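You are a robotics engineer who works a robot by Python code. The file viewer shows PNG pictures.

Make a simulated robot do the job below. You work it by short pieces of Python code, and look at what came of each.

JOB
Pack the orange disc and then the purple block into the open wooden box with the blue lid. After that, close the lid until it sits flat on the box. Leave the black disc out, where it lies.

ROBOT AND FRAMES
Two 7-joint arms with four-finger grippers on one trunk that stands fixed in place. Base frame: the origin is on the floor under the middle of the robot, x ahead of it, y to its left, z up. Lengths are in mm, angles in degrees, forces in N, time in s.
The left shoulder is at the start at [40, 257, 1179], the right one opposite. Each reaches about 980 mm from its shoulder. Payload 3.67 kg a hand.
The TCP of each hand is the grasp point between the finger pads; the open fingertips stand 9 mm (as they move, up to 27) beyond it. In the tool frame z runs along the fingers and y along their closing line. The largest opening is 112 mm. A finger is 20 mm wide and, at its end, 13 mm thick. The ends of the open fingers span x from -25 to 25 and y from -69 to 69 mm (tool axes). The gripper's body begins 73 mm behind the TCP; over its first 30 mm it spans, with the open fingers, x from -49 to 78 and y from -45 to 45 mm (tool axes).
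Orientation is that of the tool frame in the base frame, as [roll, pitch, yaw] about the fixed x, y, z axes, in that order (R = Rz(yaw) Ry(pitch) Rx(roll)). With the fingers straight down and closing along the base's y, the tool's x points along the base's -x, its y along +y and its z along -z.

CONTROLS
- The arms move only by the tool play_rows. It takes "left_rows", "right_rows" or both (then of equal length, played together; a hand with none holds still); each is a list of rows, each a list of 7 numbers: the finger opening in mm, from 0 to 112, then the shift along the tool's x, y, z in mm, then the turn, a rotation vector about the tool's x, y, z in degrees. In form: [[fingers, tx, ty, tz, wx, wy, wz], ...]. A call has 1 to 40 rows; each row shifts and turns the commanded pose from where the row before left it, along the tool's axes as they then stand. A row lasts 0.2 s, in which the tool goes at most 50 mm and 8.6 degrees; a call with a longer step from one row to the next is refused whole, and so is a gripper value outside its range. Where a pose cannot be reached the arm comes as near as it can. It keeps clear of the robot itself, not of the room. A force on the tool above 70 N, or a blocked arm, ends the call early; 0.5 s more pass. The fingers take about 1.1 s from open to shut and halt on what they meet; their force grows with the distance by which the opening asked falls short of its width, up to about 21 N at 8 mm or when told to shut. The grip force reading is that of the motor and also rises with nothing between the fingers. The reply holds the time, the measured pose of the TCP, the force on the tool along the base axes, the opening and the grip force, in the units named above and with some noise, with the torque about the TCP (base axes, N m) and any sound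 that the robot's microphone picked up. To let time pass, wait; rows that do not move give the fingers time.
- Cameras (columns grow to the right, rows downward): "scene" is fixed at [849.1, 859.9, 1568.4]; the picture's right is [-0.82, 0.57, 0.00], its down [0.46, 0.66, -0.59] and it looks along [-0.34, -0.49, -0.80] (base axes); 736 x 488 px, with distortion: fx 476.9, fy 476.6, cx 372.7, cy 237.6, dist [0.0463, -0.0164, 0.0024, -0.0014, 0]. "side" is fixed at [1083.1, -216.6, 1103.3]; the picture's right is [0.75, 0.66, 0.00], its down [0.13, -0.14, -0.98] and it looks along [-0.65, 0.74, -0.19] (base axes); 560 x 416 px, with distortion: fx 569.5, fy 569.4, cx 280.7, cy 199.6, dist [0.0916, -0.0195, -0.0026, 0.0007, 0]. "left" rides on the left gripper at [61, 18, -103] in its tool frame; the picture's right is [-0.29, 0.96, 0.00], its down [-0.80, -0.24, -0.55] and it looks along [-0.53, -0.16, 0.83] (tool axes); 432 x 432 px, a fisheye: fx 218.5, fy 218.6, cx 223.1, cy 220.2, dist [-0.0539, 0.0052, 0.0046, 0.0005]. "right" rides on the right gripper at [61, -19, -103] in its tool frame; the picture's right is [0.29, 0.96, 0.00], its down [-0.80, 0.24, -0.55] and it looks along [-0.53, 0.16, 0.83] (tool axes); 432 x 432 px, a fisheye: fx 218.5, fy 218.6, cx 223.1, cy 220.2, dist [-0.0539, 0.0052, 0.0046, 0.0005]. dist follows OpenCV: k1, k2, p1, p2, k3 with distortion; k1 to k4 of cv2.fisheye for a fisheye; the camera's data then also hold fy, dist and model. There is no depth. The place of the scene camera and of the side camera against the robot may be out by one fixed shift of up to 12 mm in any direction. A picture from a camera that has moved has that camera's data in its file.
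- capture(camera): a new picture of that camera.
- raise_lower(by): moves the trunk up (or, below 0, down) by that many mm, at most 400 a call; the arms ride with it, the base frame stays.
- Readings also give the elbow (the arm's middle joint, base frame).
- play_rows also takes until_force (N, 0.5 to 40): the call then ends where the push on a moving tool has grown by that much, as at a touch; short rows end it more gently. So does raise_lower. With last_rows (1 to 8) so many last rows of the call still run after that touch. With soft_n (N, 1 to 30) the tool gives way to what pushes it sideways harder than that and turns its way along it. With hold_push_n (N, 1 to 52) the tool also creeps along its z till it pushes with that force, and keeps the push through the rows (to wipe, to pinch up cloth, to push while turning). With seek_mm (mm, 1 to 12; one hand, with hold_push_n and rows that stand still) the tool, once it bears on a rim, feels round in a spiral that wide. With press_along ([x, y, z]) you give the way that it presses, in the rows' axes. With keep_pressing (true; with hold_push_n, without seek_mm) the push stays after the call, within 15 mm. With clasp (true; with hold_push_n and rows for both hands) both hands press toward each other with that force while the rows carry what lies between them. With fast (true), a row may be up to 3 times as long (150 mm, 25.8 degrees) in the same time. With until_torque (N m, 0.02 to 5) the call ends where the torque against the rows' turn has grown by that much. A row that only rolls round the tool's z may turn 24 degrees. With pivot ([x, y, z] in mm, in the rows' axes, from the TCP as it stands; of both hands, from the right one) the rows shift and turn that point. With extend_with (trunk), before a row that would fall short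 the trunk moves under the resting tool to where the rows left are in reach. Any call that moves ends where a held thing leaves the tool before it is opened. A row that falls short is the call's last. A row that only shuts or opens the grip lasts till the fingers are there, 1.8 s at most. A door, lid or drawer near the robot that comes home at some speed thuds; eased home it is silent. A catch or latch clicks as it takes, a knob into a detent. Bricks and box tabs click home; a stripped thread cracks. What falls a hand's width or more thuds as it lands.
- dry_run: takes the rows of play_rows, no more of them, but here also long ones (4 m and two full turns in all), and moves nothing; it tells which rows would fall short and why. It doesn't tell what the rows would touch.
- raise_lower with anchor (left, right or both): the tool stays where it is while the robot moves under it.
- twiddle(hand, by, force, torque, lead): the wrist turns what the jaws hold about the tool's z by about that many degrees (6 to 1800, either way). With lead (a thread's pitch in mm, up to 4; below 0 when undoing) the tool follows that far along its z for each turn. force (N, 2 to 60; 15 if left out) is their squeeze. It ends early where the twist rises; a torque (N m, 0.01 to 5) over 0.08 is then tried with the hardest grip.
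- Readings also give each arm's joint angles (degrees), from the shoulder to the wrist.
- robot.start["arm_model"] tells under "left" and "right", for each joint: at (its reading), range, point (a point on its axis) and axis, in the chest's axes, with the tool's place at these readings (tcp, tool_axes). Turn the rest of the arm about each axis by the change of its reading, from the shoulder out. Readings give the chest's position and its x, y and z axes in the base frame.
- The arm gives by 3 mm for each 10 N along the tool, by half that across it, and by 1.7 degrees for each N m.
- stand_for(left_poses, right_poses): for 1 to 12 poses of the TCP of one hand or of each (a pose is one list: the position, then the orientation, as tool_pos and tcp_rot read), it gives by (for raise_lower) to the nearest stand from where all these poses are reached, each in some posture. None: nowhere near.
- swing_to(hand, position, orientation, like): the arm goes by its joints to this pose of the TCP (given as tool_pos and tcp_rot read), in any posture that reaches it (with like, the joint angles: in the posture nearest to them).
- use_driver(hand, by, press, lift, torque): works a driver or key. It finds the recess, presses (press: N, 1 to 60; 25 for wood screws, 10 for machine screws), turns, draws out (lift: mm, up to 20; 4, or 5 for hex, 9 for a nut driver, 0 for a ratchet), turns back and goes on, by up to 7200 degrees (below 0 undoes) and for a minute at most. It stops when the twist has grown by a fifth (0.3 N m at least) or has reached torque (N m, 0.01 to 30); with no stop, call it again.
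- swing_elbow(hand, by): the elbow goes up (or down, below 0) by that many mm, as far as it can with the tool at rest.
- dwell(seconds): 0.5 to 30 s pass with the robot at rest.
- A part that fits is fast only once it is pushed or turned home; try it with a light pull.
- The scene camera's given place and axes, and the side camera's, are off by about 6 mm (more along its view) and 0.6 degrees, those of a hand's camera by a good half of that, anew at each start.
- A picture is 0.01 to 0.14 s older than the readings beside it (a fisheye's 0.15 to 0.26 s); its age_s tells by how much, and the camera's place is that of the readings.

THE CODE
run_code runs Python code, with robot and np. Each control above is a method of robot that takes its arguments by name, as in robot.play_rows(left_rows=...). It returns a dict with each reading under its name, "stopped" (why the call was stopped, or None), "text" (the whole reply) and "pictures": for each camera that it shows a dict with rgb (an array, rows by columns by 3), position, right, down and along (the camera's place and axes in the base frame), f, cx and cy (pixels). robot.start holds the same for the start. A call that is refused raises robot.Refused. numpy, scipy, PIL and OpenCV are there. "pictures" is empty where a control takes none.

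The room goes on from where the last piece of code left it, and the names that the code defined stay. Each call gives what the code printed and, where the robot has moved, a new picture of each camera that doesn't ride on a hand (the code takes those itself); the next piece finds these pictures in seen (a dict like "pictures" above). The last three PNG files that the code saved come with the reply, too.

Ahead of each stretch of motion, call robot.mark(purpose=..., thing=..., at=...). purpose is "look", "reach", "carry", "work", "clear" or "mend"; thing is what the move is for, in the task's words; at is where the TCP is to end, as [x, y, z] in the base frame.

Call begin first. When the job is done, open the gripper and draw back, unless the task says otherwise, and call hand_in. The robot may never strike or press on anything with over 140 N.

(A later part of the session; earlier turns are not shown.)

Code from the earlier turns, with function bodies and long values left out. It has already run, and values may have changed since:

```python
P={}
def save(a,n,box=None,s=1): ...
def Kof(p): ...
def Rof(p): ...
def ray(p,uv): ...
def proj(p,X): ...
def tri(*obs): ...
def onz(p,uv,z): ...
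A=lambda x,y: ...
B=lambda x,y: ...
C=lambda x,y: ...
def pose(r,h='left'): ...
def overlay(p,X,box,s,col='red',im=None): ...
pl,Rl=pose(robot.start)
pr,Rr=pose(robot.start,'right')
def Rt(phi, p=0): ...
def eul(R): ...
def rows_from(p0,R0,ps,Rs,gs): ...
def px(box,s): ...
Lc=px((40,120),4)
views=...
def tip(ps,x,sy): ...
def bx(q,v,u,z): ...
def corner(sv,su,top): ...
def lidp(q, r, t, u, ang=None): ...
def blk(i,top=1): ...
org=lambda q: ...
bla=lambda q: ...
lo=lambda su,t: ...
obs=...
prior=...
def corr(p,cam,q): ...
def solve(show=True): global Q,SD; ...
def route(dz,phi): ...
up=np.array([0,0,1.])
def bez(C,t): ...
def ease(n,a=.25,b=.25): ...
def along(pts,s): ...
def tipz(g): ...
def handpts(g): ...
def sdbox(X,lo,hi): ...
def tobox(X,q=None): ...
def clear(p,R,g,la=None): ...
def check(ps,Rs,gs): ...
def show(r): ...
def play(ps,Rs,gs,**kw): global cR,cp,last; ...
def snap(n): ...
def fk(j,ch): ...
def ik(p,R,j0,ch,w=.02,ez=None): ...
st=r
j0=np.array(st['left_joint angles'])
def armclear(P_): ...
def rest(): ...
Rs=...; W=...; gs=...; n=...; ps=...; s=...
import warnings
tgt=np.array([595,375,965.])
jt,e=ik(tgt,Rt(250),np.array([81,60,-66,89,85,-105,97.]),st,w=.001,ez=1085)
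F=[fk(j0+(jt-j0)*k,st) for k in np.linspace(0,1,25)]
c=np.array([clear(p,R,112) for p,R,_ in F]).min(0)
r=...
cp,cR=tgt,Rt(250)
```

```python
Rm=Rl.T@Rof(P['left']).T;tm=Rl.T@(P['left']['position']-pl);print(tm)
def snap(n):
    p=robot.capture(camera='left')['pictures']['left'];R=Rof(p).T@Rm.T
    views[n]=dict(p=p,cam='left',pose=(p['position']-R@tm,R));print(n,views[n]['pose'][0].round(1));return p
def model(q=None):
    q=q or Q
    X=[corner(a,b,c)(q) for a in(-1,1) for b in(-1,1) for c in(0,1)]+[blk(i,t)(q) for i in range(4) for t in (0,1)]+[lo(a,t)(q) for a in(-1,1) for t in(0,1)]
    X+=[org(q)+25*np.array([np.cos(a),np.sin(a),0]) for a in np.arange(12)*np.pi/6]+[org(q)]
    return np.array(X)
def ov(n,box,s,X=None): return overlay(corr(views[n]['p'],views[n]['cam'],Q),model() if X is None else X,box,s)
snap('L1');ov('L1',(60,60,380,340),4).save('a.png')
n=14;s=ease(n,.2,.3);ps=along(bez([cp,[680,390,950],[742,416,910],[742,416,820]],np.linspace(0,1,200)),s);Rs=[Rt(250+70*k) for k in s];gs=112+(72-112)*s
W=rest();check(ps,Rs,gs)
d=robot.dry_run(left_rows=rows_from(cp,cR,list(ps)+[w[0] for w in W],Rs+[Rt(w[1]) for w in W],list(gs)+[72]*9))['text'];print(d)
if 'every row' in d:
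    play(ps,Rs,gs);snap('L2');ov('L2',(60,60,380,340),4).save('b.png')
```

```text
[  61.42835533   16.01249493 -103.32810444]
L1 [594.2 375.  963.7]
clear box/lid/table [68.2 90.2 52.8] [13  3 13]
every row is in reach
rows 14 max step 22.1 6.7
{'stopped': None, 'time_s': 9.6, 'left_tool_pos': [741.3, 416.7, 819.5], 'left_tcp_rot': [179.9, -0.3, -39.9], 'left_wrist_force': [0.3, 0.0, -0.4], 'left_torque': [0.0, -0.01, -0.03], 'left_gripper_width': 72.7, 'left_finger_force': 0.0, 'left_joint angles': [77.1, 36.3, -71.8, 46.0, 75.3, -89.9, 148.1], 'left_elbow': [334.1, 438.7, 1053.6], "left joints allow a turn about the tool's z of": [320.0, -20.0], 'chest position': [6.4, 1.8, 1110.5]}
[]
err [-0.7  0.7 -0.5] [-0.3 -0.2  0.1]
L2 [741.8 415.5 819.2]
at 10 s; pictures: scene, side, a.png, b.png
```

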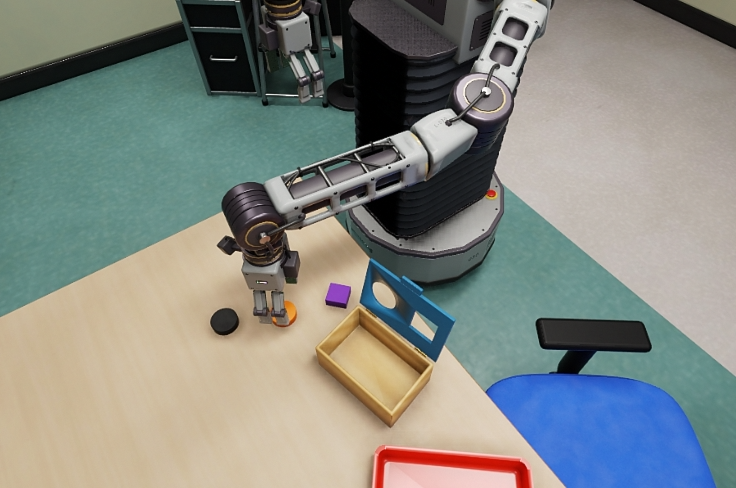

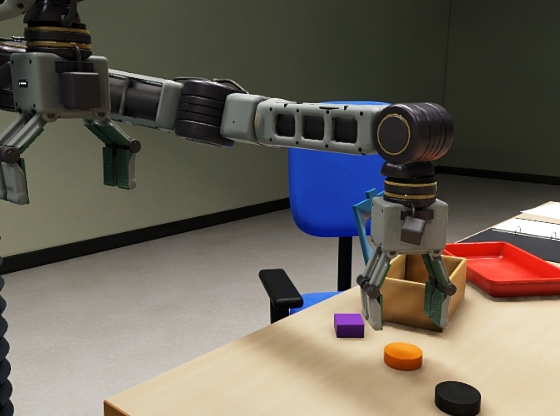

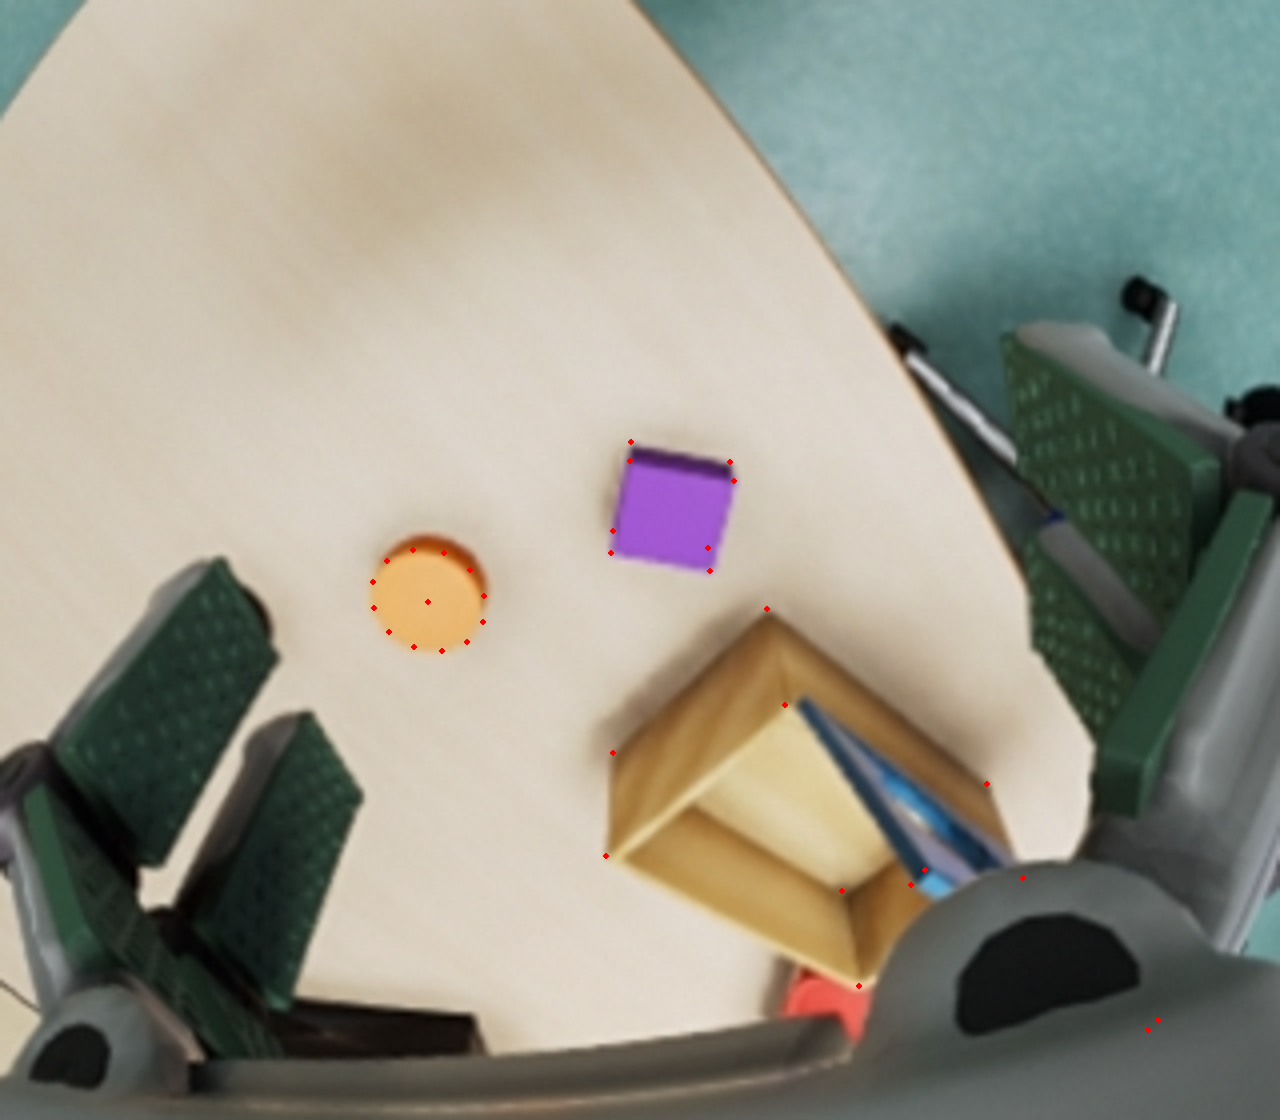

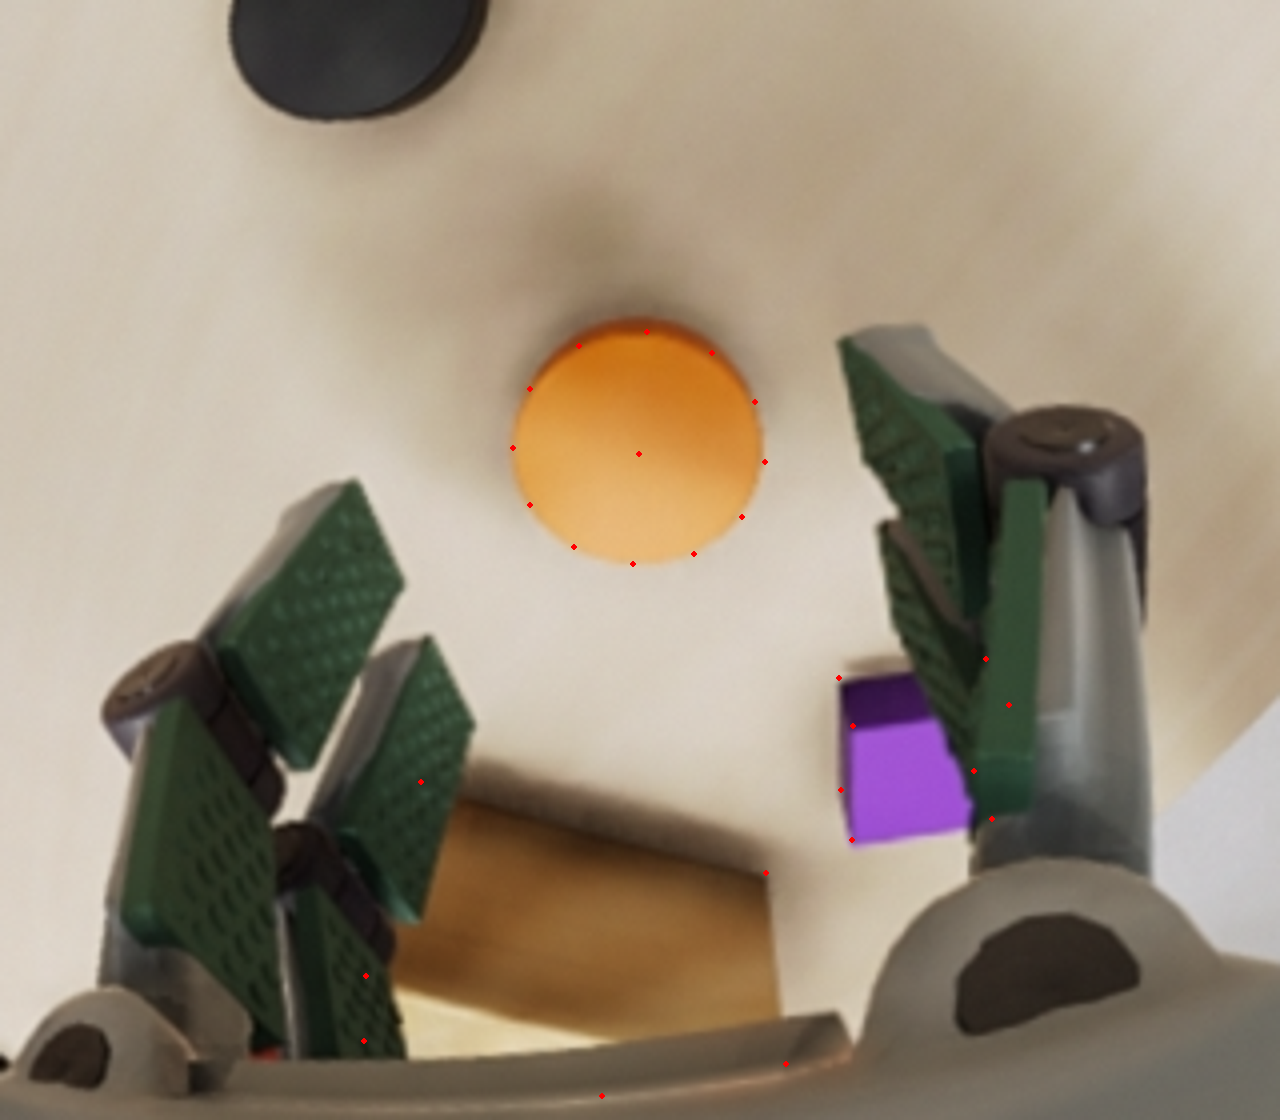

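```python
tm=np.array([61,18,-103.])
for n_ in ('L0','L1','L2'):
    p=views[n_]['p'];R=Rof(p).T@Rm.T;views[n_]['pose']=(p['position']-R@tm,R);print(views[n_]['pose'][0].round(1))
print(Rof(P['right']).T.shape,Rr.T@(P['right']['position']-pr))
views['side2']=dict(p=seen['side'],cam='side');views['scene2']=dict(p=seen['scene'],cam='scene')
p2,R2=cp,cR
T=np.array([p2+R2@[x,y,z] for x in(-25,25) for y in(-36.5,36.5) for z in (20,)])
ov('side2',(350,240,470,380),8,T).save('a.png')
D=px((60,60),4)
cam2=corr(views['L2']['p'],'left',Q);p,R=views['L2']['pose']
for uv,x in [((356,479),25.3),((405,583),5),((429,634),-5),((476,724),-25.3),((838,341),25.3),((862,462),5),((878,526),-5),((896,628),-25.3)]:
    o,d=ray(cam2,D(*uv));o=R.T@(o-p);d=R.T@d;print((o+d*(x-o[0])/d[0]).round(1))
print(R.T@(cam2['position']-p))
```

```text
[ 426.8  556.9 1070.4]
[595.9 373.9 964. ]
[743.4 416.7 819.5]
(3, 3) [  58.37776032  -17.47764505 -101.76791746]
[ 25.3 -34.1  15. ]
[  5.  -35.5  17.9]
[ -5.  -35.5  17.4]
[-25.3 -35.5  17.8]
[25.3 38.7 13.5]
[ 5.  38.9 17.4]
[-5.  39.1 15.2]
[-25.3  39.4  16.8]
[  58.49701754   23.1719749  -101.43962841]
at 10 s; pictures: a.png
```

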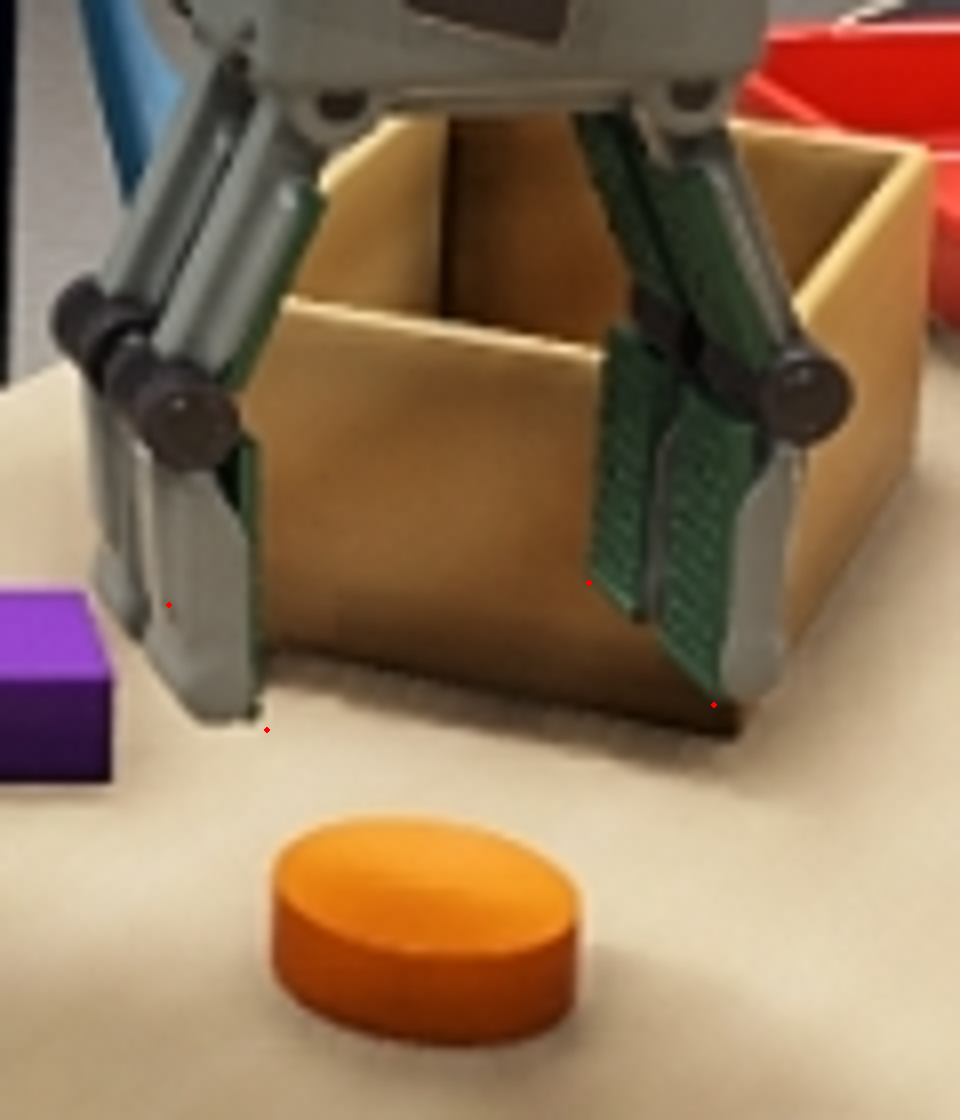

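```python
def setpose(n,p,R):
    v=views[n];v['pose']=(np.array(p,float),R);d=dict(v['p']);d['position']=p+R@tm;d['right'],d['down'],d['along']=(R@Rm).T;v['p']=d
    for i in range(3): prior[n+'j%d'%i]=(0,.6)
setpose('L0',(pl+views['L0']['pose'][0])/2,Rl)
obs=[o for o in obs if not(o[0]=='L0' and o[1].__qualname__.startswith('tip'))]
for x,a,b in zip((25,5,-5,-25),[(303,317),(359,418),(389,473),(444,556)],[(1082,90),(1098,230),(1106,297),(1114,405)]):
    obs+= [('L0',tip(views['L0']['pose'],x,-1),Lc(*a),.7),('L0',tip(views['L0']['pose'],x,1),Lc(*b),.7)]
setpose('L1',np.array([595.2,374.4,964.7]),views['L1']['pose'][1]);setpose('L2',np.array([742.1,416.3,819.7]),views['L2']['pose'][1])
prior['w72']=(36.5,2);prior['z72']=(22,5)
def tip2(ps,x,sy,k='72'): return lambda q: ps[0]+ps[1]@np.array([x*q['fx']/25,sy*q['w'+k],q['z'+k]])
PS=views['L2']['pose']
for x,a,b in zip((25,5,-5,-25),[(356,479),(405,583),(429,634),(476,724)],[(838,341),(862,462),(878,526),(896,628)]):
    obs+=[('L2',tip2(PS,x,-1),D(*a),.7),('L2',tip2(PS,x,1),D(*b),.7)]
S2=px((350,240),8)
obs+=[('side',tip2(PS,25,1),S2(260,716),.7),('side',tip2(PS,25,-1),S2(714,699),.7),('side',tip2(PS,-25,-1),S2(587,573),.7)]
obs+=[('L1',org,D(428,603),.6),('L1',blk(2),D(631,463),.6),('L1',blk(1),D(736,483),.6),('L1',blk(0),D(712,572),.6),('L1',blk(3),D(612,554),.6),('L1',blk(2,0),D(632,445),.6),('L1',blk(1,0),D(731,464),.6),
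('L1',corner(-1,-1,0),D(769,612),.6),('L1',corner(1,-1,0),D(614,756),.6),('L1',corner(1,-1,1),D(608,858),.6),('L1',corner(1,1,1),D(860,989),.6),('L1',corner(-1,1,0),D(988,785),.6),
('L2',org,D(638,455),.6),('L2',blk(3),D(852,727),.6),('L2',blk(3,0),D(838,682),.6),('L2',blk(0),D(855,845),.6),('L2',corner(-1,-1,0),D(767,877),.6)]
solve()
```

```text
w=56.8(0.4) zt=3.3(1.6) fx=25.0(0.2) bx=614.6(0.6) by=593.4(0.5) ba=13.4(0.2) W=107.3(0.6) L=167.1(0.7) H=67.9(0.6) tz=745.3(1.8) la=106.3(0.9) hv=-0.1(1.5) hz=1.3(1.5) LR=111.9(1.6) LT=5.6(1.0) px=636.6(0.5) py=444.9(0.4) pa=42.2(0.5) ps=39.7(0.3) ph=19.3(0.5) ox=742.2(0.5) oy=416.6(0.5) oh=15.0(0.6) kx=839.2(0.8) ky=367.1(1.2) s0=3.4(3.1) s1=2.0(2.9) s2=-0.6(3.2) scenet0=1.4(3.2) scener0=-0.2(0.2) scenet1=0.8(3.2) scener1=-0.3(0.2) scenet2=-3.2(3.1) scener2=-0.4(0.1) sidet0=-0.3(3.0) sider0=0.1(0.1) sidet1=2.7(3.1) sider1=0.0(0.1) sidet2=-1.8(3.0) sider2=0.2(0.1) leftt0=3.1(0.5) leftr0=0.1(0.1) leftt1=0.1(1.0) leftr1=0.0(0.1) leftt2=2.4(1.4) leftr2=0.4(0.1) rightt0=2.1(0.6) rightr0=0.0(0.2) rightt1=0.4(1.0) rightr1=-0.1(0.2) rightt2=0.1(1.4) rightr2=0.0(0.1) L0j0=0.3(0.5) L0j1=-0.1(0.4) L0j2=0.3(0.6) L1j0=-0.2(0.5) L1j1=-0.0(0.5) L1j2=-0.2(0.5) L2j0=-0.0(0.4) L2j1=-0.1(0.4) L2j2=-0.2(0.5) w72=37.2(0.3) z72=17.8(1.8)
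rms 0.5855514422648519 []
at 10 s; pictures: none, as the robot has not moved
```

```python
robot.mark(purpose='reach',thing='orange disc',at=[742.2,416.6,770])
s=ease(5,.2,.5);tg=np.array([742.2,416.6,770.]);ps=[cp+(tg-cp)*k for k in s];gs=72+(62-72)*s
play(ps,[cR]*5,gs)
if not last['stopped'] and abs(last['left_wrist_force'][2])<5:
    play([cp],[cR],[38])
snap('L3');save(views['L3']['p']['rgb'],'a.png',(60,60,380,340),3)
save(robot.capture(camera='side')['pictures']['side']['rgb'],'b.png',(350,270,470,400),7)
```

```text
rows 5 max step 15.4 0.0
{'stopped': None, 'time_s': 11.0, 'left_tool_pos': [743.0, 415.5, 769.2], 'left_tcp_rot': [179.7, 0.2, -39.9], 'left_wrist_force': [0.4, 0.5, 0.0], 'left_torque': [0.0, 0.03, 0.01], 'left_gripper_width': 61.8, 'left_finger_force': 0.1, 'left_joint angles': [74.2, 34.5, -71.6, 42.8, 74.4, -86.6, 146.7], 'left_elbow': [338.6, 430.0, 1028.9], "left joints allow a turn about the tool's z of": [310.0, -20.0], 'chest position': [7.1, 1.7, 1102.0]}
[]
err [ 0.8 -1.1 -0.8] [-0.1  0.3  0.1]
rows 1 max step 0.0 0.0
{'stopped': None, 'time_s': 12.3, 'left_tool_pos': [741.7, 415.8, 769.8], 'left_tcp_rot': [179.6, 0.2, -39.9], 'left_wrist_force': [0.3, -0.7, -0.7], 'left_mean force': [0.15, -0.15, 0.14], 'left_torque': [0.02, -0.01, 0.01], 'left_gripper_width': 48.4, 'left_finger_force': 19.3, 'left_joint angles': [74.3, 34.4, -71.6, 42.7, 74.4, -86.7, 146.6], 'left_elbow': [338.6, 430.0, 1028.9], "left joints allow a turn about the tool's z of": [310.0, -20.0], 'chest position': [7.2, 1.7, 1102.0]}
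[]
err [-0.5 -0.8 -0.2] [-0.2  0.4  0.1]
L3 [744.2 415.9 769.7]
at 12 s; pictures: scene, side, a.png, b.png
```

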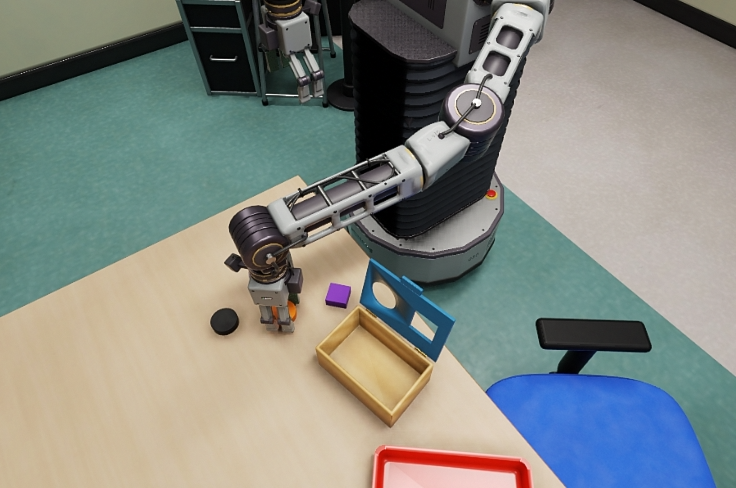

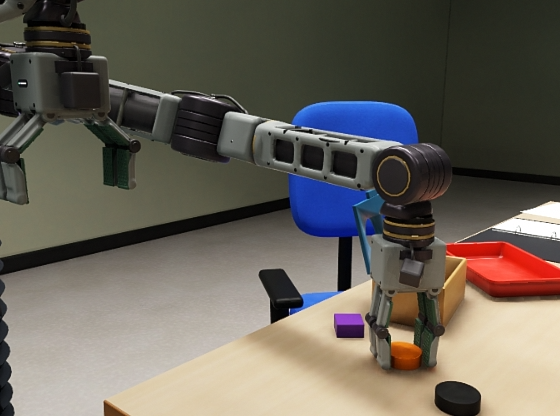

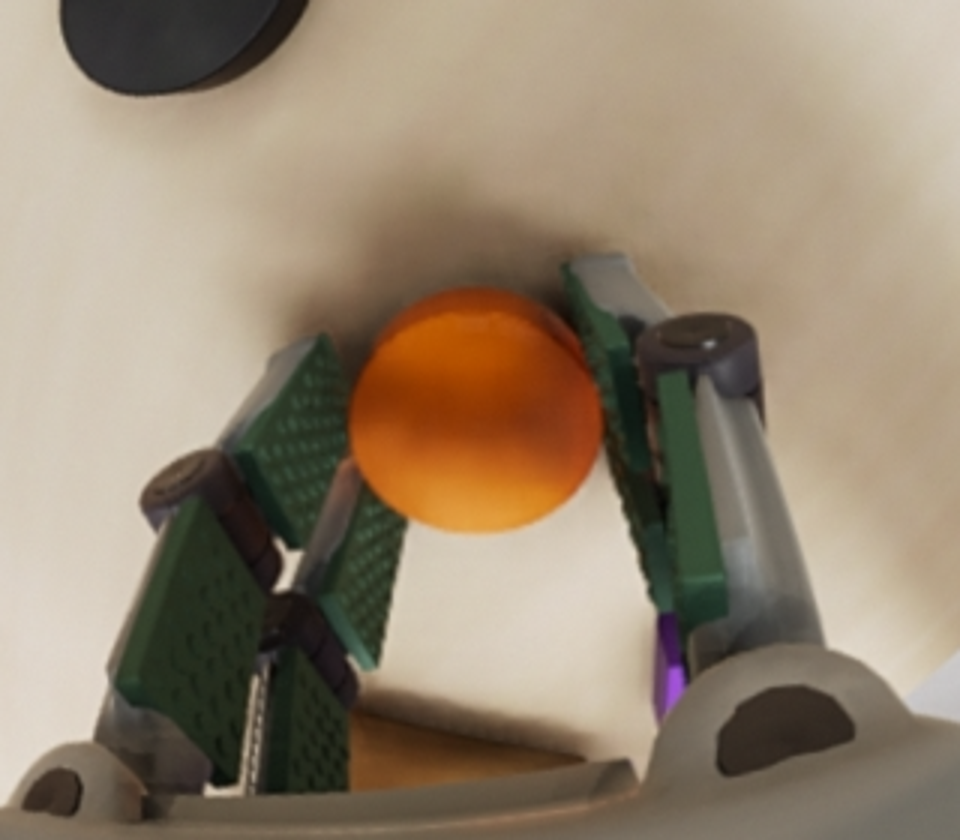

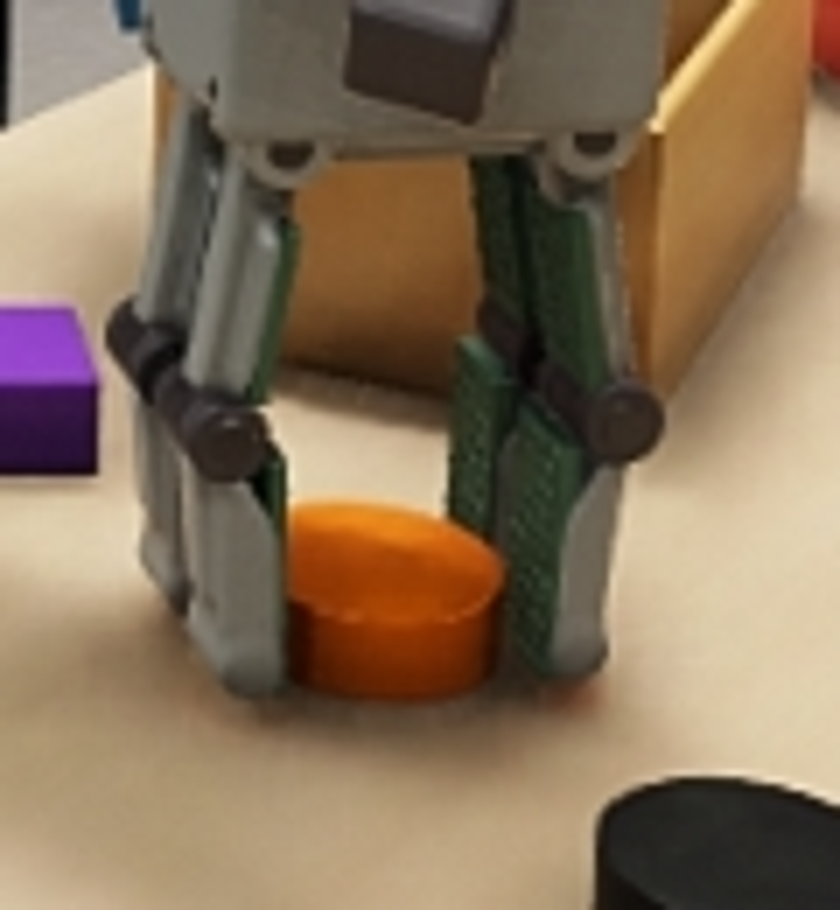

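```python
def tipz(g): return 22.5-(60-np.sqrt(60**2-((g-26)/2)**2))
cs=corr(P['scene'],'scene',Q);c1=corr(views['L1']['p'],'left',Q)
for cam_,uv,(v,u) in [(cs,A(678,380),(6,-77.5)),(c1,D(845,897),(101.3,77.5))]:
    zs=np.arange(0,20,.25);e=[np.linalg.norm(proj(cam_,bx(Q,v,u,z))[0]-uv) for z in zs];print('floor',zs[np.argmin(e)],min(e))
print('inner rim',tobox(onz(cs,A(676,313),813.2)),tobox(onz(cs,A(518,470),813.2)),tobox(onz(cs,A(807,724),813.2)),tobox(onz(cs,A(958,542),813.2)))
Dp=bx(Q,55,19,0);Dp[2]=850
n=16;s=ease(n,.2,.25);path=bez([cp,cp+[0,0,125],[715,540,885],Dp+[0,0,35],Dp],np.linspace(0,1,300));ps=along(path,s)
Rs=[Rt(320+41*np.clip((k-.08)/.8,0,1)) for k in s];gs=[38]*n
check(ps,Rs,[50]*n);print(ps.round(0))
Dl=Dp.copy();Dl[2]=776;print(clear(Dl,Rs[-1],58))
d=robot.dry_run(left_rows=rows_from(cp,cR,list(ps)+[Dl],Rs+[Rs[-1]],[38]*(n+1)))['text'];print(d)
if 'every row' in d and min(min(clear(p,R,50)[:2]) for p,R in zip(ps,Rs))>10:
    robot.mark(purpose='carry',thing='orange disc',at=[float(x) for x in Dl.round(1)])
    play(ps,Rs,gs);snap('L4');setpose('L4',(cp*2+pose(last)[0])/3,views['L4']['pose'][1]);ov('L4',(20,40,420,340),3.5).save('a.png')
    save(robot.capture(camera='side')['pictures']['side']['rgb'],'b.png',(310,70,510,350),4)
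```

```text
floor 6.5 0.09447808013992764
floor 10.75 0.2860317737090507
inner rim [[  3.89163326 -78.46530006  67.90459401]] [[102.3486158  -79.03327089  67.90459401]] [[102.58974231  79.23293478  67.90459401]] [[ 5.83275481 79.60086345 67.90459401]]
clear box/lid/table [20.5 25.3  7.1] [15 15  0]
[[742. 417. 774.]
 [742. 417. 785.]
 [741. 421. 803.]
 [739. 429. 825.]
 [735. 443. 844.]
 [730. 462. 858.]
 [723. 482. 868.]
 [716. 504. 874.]
 [708. 526. 878.]
 [699. 548. 879.]
 [690. 570. 878.]
 [681. 592. 875.]
 [672. 610. 869.]
 [666. 621. 861.]
 [664. 624. 853.]
 [664. 625. 850.]]
(np.float64(7.606187683922698), np.float64(12.05750539823115), np.float64(10.377264826270107))
every row is in reach
rows 16 max step 23.9 4.1
{'stopped': None, 'time_s': 15.9, 'left_tool_pos': [663.3, 625.1, 850.0], 'left_tcp_rot': [-179.8, -0.1, 0.9], 'left_wrist_force': [-0.2, -0.3, -1.0], 'left_torque': [0.04, -0.01, 0.02], 'left_gripper_width': 48.4, 'left_finger_force': 20.0, 'left_joint angles': [76.9, 53.4, -67.1, 45.1, 75.7, -92.7, 170.7], 'left_elbow': [270.4, 520.1, 1062.7], "left joints allow a turn about the tool's z of": [340.0, 0.0], 'chest position': [5.3, 2.9, 1103.1]}
[]
err [-0.4  0.4  0. ] [ 0.2 -0.1 -0.1]
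L4 [665.  624.3 849.7]
at 16 s; pictures: scene, side, a.png, b.png
```

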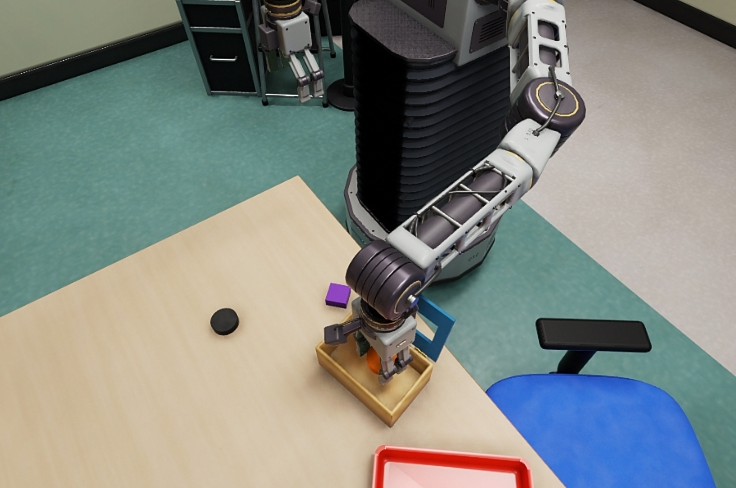

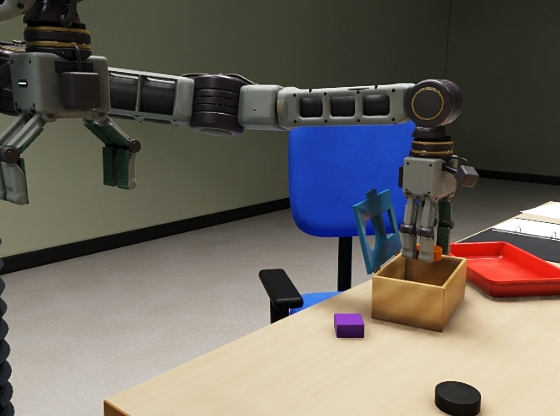

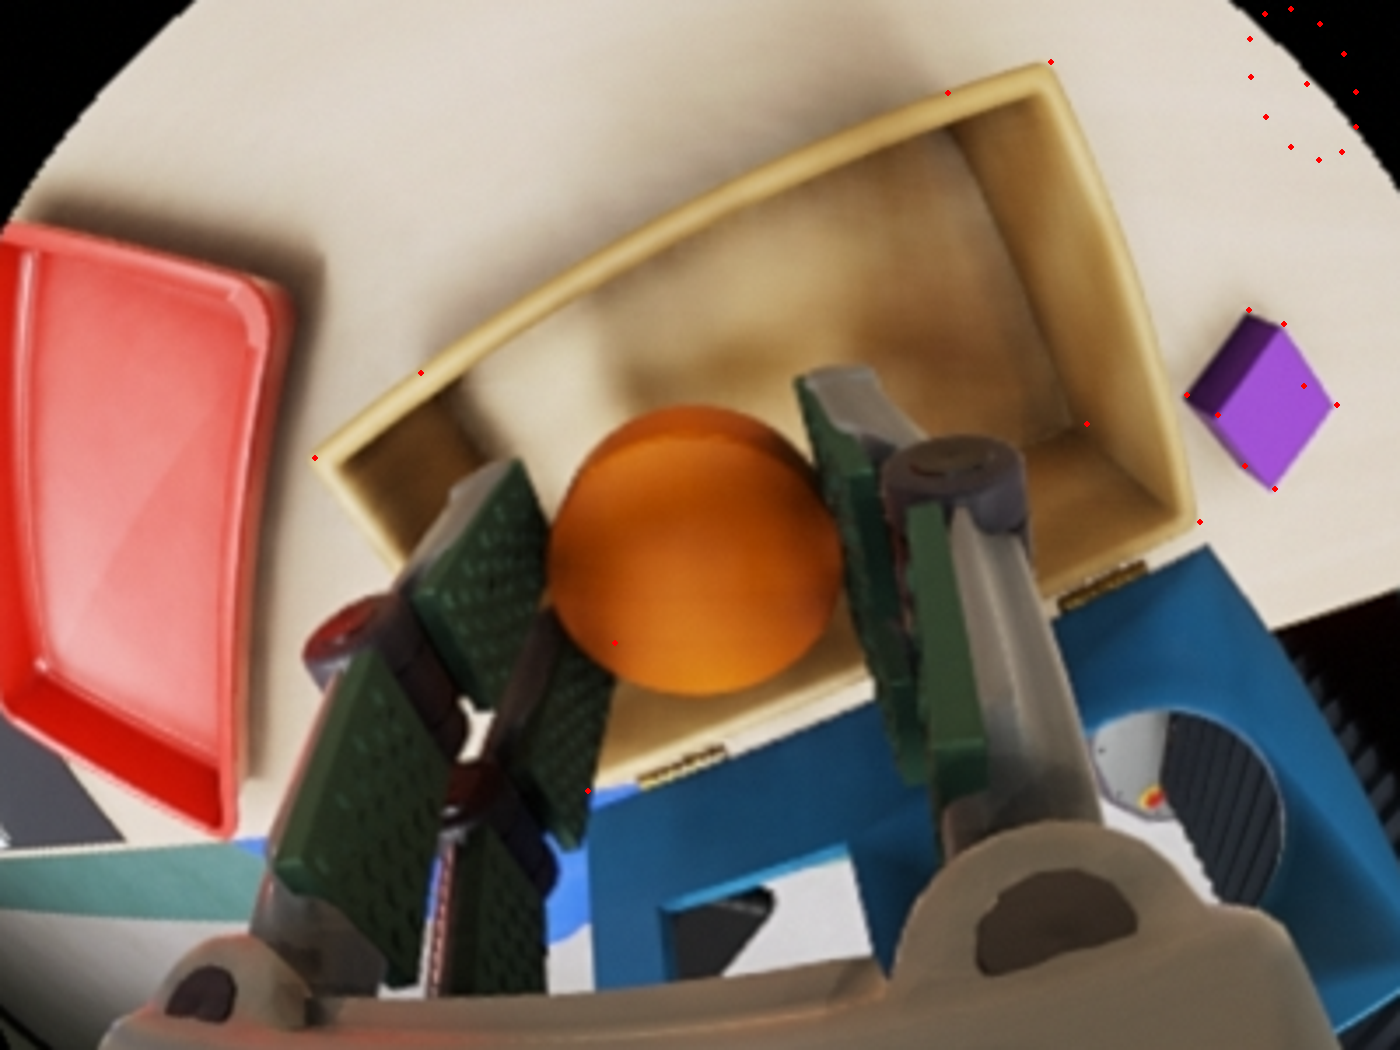

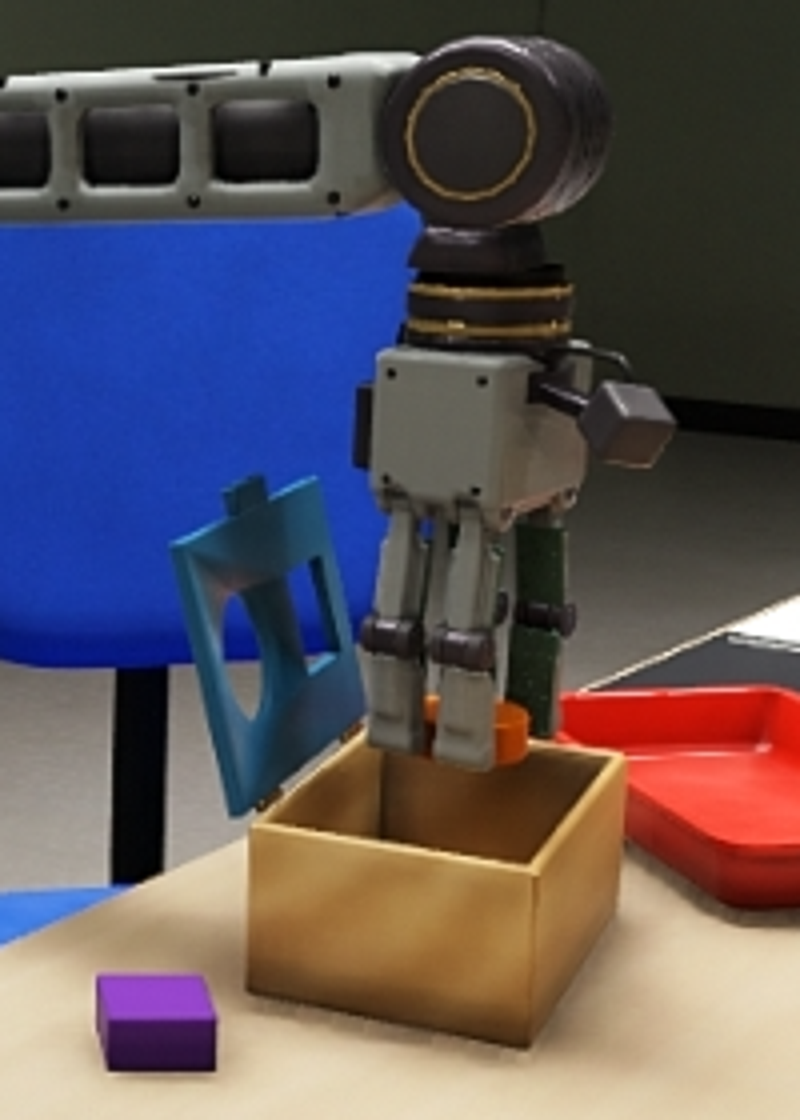

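```python
s=ease(6,.2,.4);tg=cp.copy();tg[2]=785;ps=[cp+(tg-cp)*k for k in s]
play(ps,[cR]*6,[38]*6)
if not last['stopped'] and np.linalg.norm(last['left_wrist_force'])<4:
    ps=[cp-up*2*k for k in range(1,8)]
    play(ps,[cR]*7,[38]*7,until_force=2.5)
snap('L5');save(views['L5']['p']['rgb'],'a.png',None,2.5)
```

```text
rows 6 max step 15.5 0.0
{'stopped': None, 'time_s': 17.5, 'left_tool_pos': [663.9, 625.4, 784.5], 'left_tcp_rot': [-179.9, -0.1, 0.9], 'left_wrist_force': [0.7, 0.4, 0.6], 'left_torque': [0.0, -0.01, 0.01], 'left_gripper_width': 48.4, 'left_finger_force': 19.7, 'left_joint angles': [71.2, 51.4, -66.2, 42.0, 75.5, -86.9, 169.4], 'left_elbow': [272.7, 512.6, 1039.4], "left joints allow a turn about the tool's z of": [340.0, 0.0], 'chest position': [5.2, 2.9, 1103.1]}
[]
err [ 0.2  0.7 -0.5] [ 0.1 -0.1 -0.1]
rows 7 max step 2.0 0.0
{'stopped': "stopped in row 7 (left hand): the force on the tool changed by as much as was asked; the commanded pose now lies on the row's line, as far along as the tool got", 'time_s': 19.4, 'left_tool_pos': [664.8, 624.5, 774.9], 'left_tcp_rot': [-179.9, 0.0, 0.9], 'left_wrist_force': [-0.4, 0.2, 1.2], 'left_torque': [0.04, -0.04, -0.02], 'left_gripper_width': 48.4, 'left_finger_force': 19.8, 'left_joint angles': [70.4, 50.9, -65.9, 41.3, 75.4, -86.1, 169.2], 'left_elbow': [274.1, 510.9, 1033.5], "left joints allow a turn about the tool's z of": [340.0, 0.0], 'chest position': [5.2, 2.8, 1103.0]}
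["stopped in row 7 (left hand): the force on the tool changed by as much as was asked; the commanded pose now lies on the row's line, as far along as the tool got"]
err [0. 0. 0.] [0. 0. 0.]
L5 [664.  623.9 776.3]
at 19 s; pictures: scene, side, a.png
```

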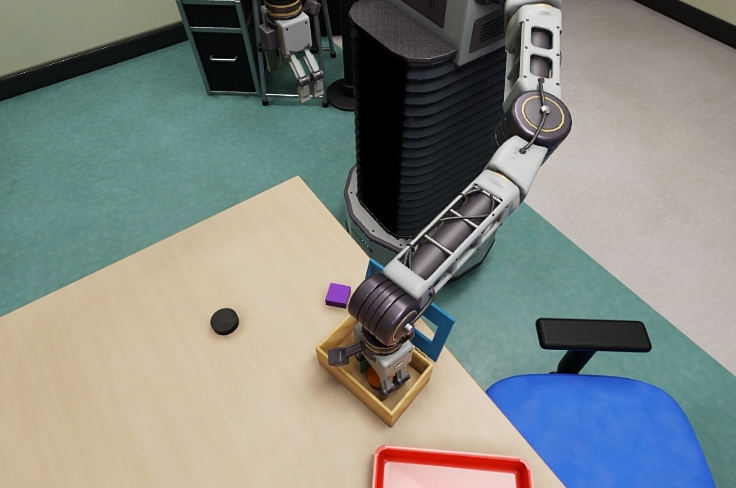

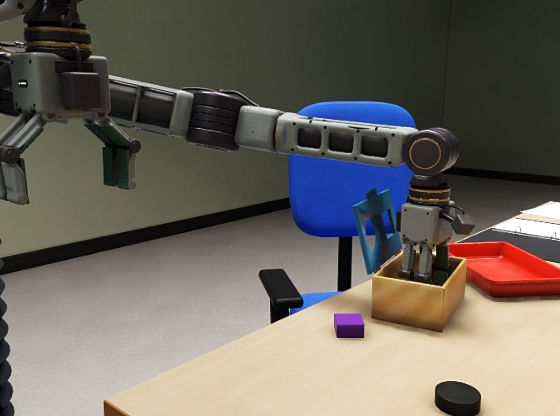

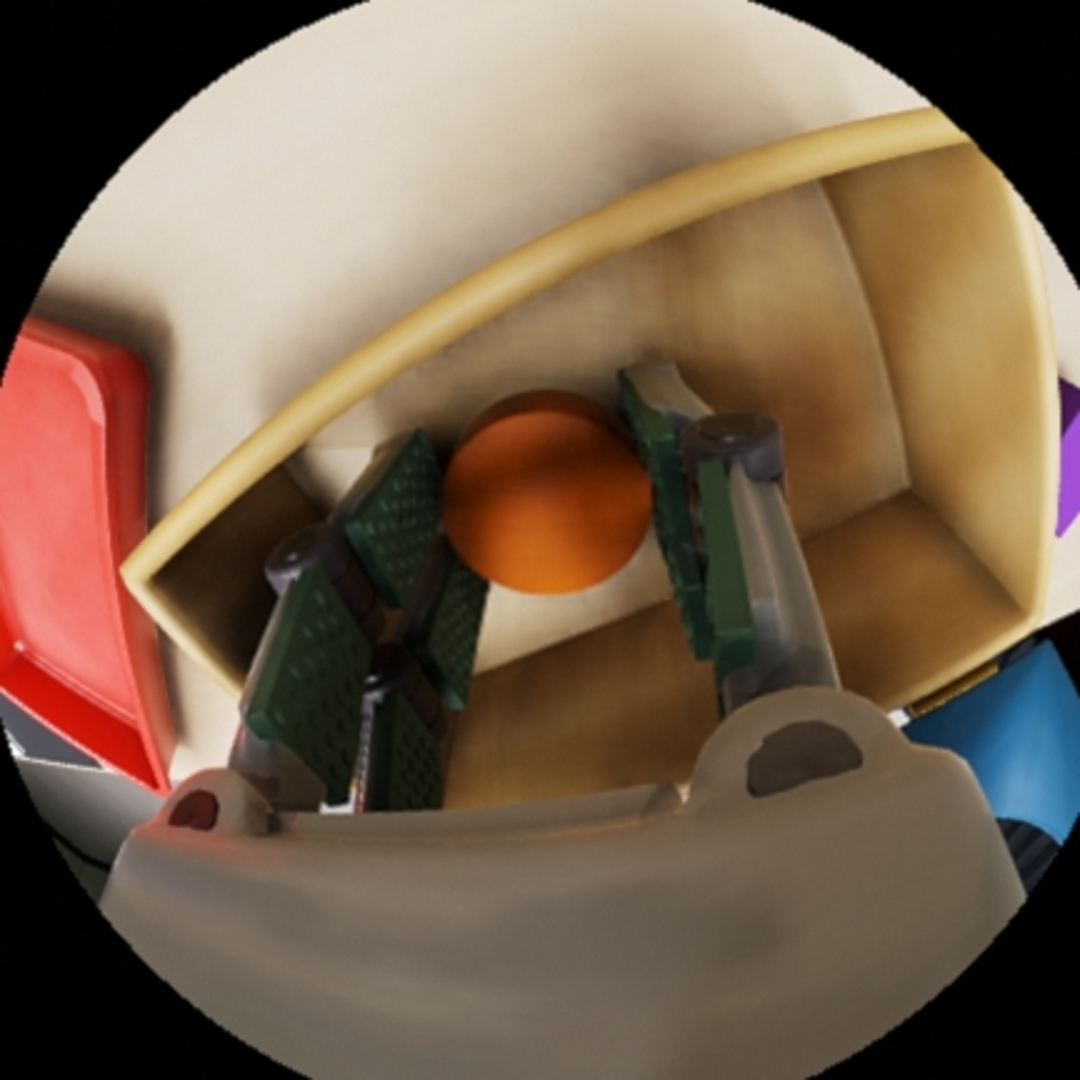

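```python
cp=np.array([Dp[0],Dp[1],775.3]);cR=Rt(361)
Kp=np.array([Q['px'],Q['py'],815.]);phiK=270+Q['pa']
p1=cp+up*55
path=np.vstack([np.linspace(cp,p1,30)[:-1],bez([p1,p1+up*55,[705,510,885],[660,425,880],Kp+up*40,Kp],np.linspace(0,1,300))])
n=20;s=ease(n,.15,.2);ps=along(path,s);Rs=[Rt(361+(phiK-361)*np.clip((k-.22)/.63,0,1)) for k in s];gs=[58]*n
print(np.c_[ps,[clear(p,R,58) for p,R in zip(ps,Rs)]].round(0));Kl=Kp.copy();Kl[2]=771;print(clear(Kl,Rs[-1],54))
d=robot.dry_run(left_rows=rows_from(cp,cR,list(ps)+[Kl],Rs+[Rs[-1]],[58]*(n+1)))['text'];print(d)
if 'every row' in d and min(min(clear(p,R,58)[:2]) for p,R in zip(ps,Rs))>6.5:
    robot.mark(purpose='clear',thing='orange disc',at=[float(x) for x in p1.round(1)])
    play([cp],[cR],[58])
    robot.mark(purpose='reach',thing='purple block',at=[float(x) for x in Kl.round(1)])
    play(ps,Rs,gs);snap('L6');setpose('L6',(cp*2+pose(last)[0])/3,views['L6']['pose'][1]);ov('L6',(20,40,420,340),3.5).save('a.png')
    save(robot.capture(camera='side')['pictures']['side']['rgb'],'b.png',(290,120,490,360),4.5)
```

```text
[[664. 625. 778.   8.  13.  13.]
 [664. 625. 788.   8.  15.  22.]
 [664. 625. 803.  12.  20.  38.]
 [664. 625. 822.  12.  21.  56.]
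 [664. 623. 840.  14.  22.  75.]
 [667. 612. 855.  23.  24.  89.]
 [671. 597. 864.  31.  24.  98.]
 [673. 579. 870.  36.  22. 104.]
 [675. 561. 874.  40.  19. 108.]
 [675. 543. 876.  42.  14. 110.]
 [675. 524. 877.  43.  15. 111.]
 [673. 506. 876.  43.  21. 111.]
 [669. 488. 874.  41.  29. 109.]
 [664. 470. 870.  37.  28. 104.]
 [656. 455. 863.  34.  27.  97.]
 [646. 446. 850.  30.  24.  85.]
 [640. 444. 836.  25.  19.  70.]
 [637. 445. 824.  24.  15.  59.]
 [637. 445. 817.  24.  13.  52.]
 [637. 445. 815.  24.  13.  49.]]
(np.float64(20.30578249830222), np.float64(12.516163804652919), np.float64(4.86078542221469))
every row is in reach
rows 1 max step 0.0 0.0
{'stopped': None, 'time_s': 20.2, 'left_tool_pos': [664.5, 624.7, 774.5], 'left_tcp_rot': [-179.9, 0.0, 0.9], 'left_wrist_force': [-0.9, -0.9, -0.6], 'left_mean force': [-0.08, -0.13, 0.65], 'left_torque': [0.04, 0.01, 0.02], 'left_gripper_width': 58.5, 'left_finger_force': 0.1, 'left_joint angles': [70.4, 50.9, -65.9, 41.2, 75.4, -86.2, 169.1], 'left_elbow': [274.1, 510.9, 1033.5], "left joints allow a turn about the tool's z of": [340.0, 0.0], 'chest position': [5.2, 2.9, 1103.0]}
[]
err [ 0.8  0.  -0.8] [ 0.1  0.  -0.1]
rows 20 max step 18.6 4.7
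{'stopped': None, 'time_s': 25.0, 'left_tool_pos': [636.1, 444.9, 814.1], 'left_tcp_rot': [179.7, -0.1, -47.7], 'left_wrist_force': [-0.8, -0.8, -0.1], 'left_torque': [-0.01, -0.01, -0.01], 'left_gripper_width': 58.5, 'left_finger_force': 0.1, 'left_joint angles': [66.6, 57.5, -65.5, 78.4, 77.0, -91.5, 150.4], 'left_elbow': [242.6, 537.9, 1038.6], "left joints allow a turn about the tool's z of": [320.0, -20.0], 'chest position': [5.2, 1.4, 1108.4]}
[]
err [-0.5  0.  -0.9] [-0.3  0.2  0.1]
L6 [636.4 443.6 813.3]
at 25 s; pictures: scene, side, a.png, b.png
```

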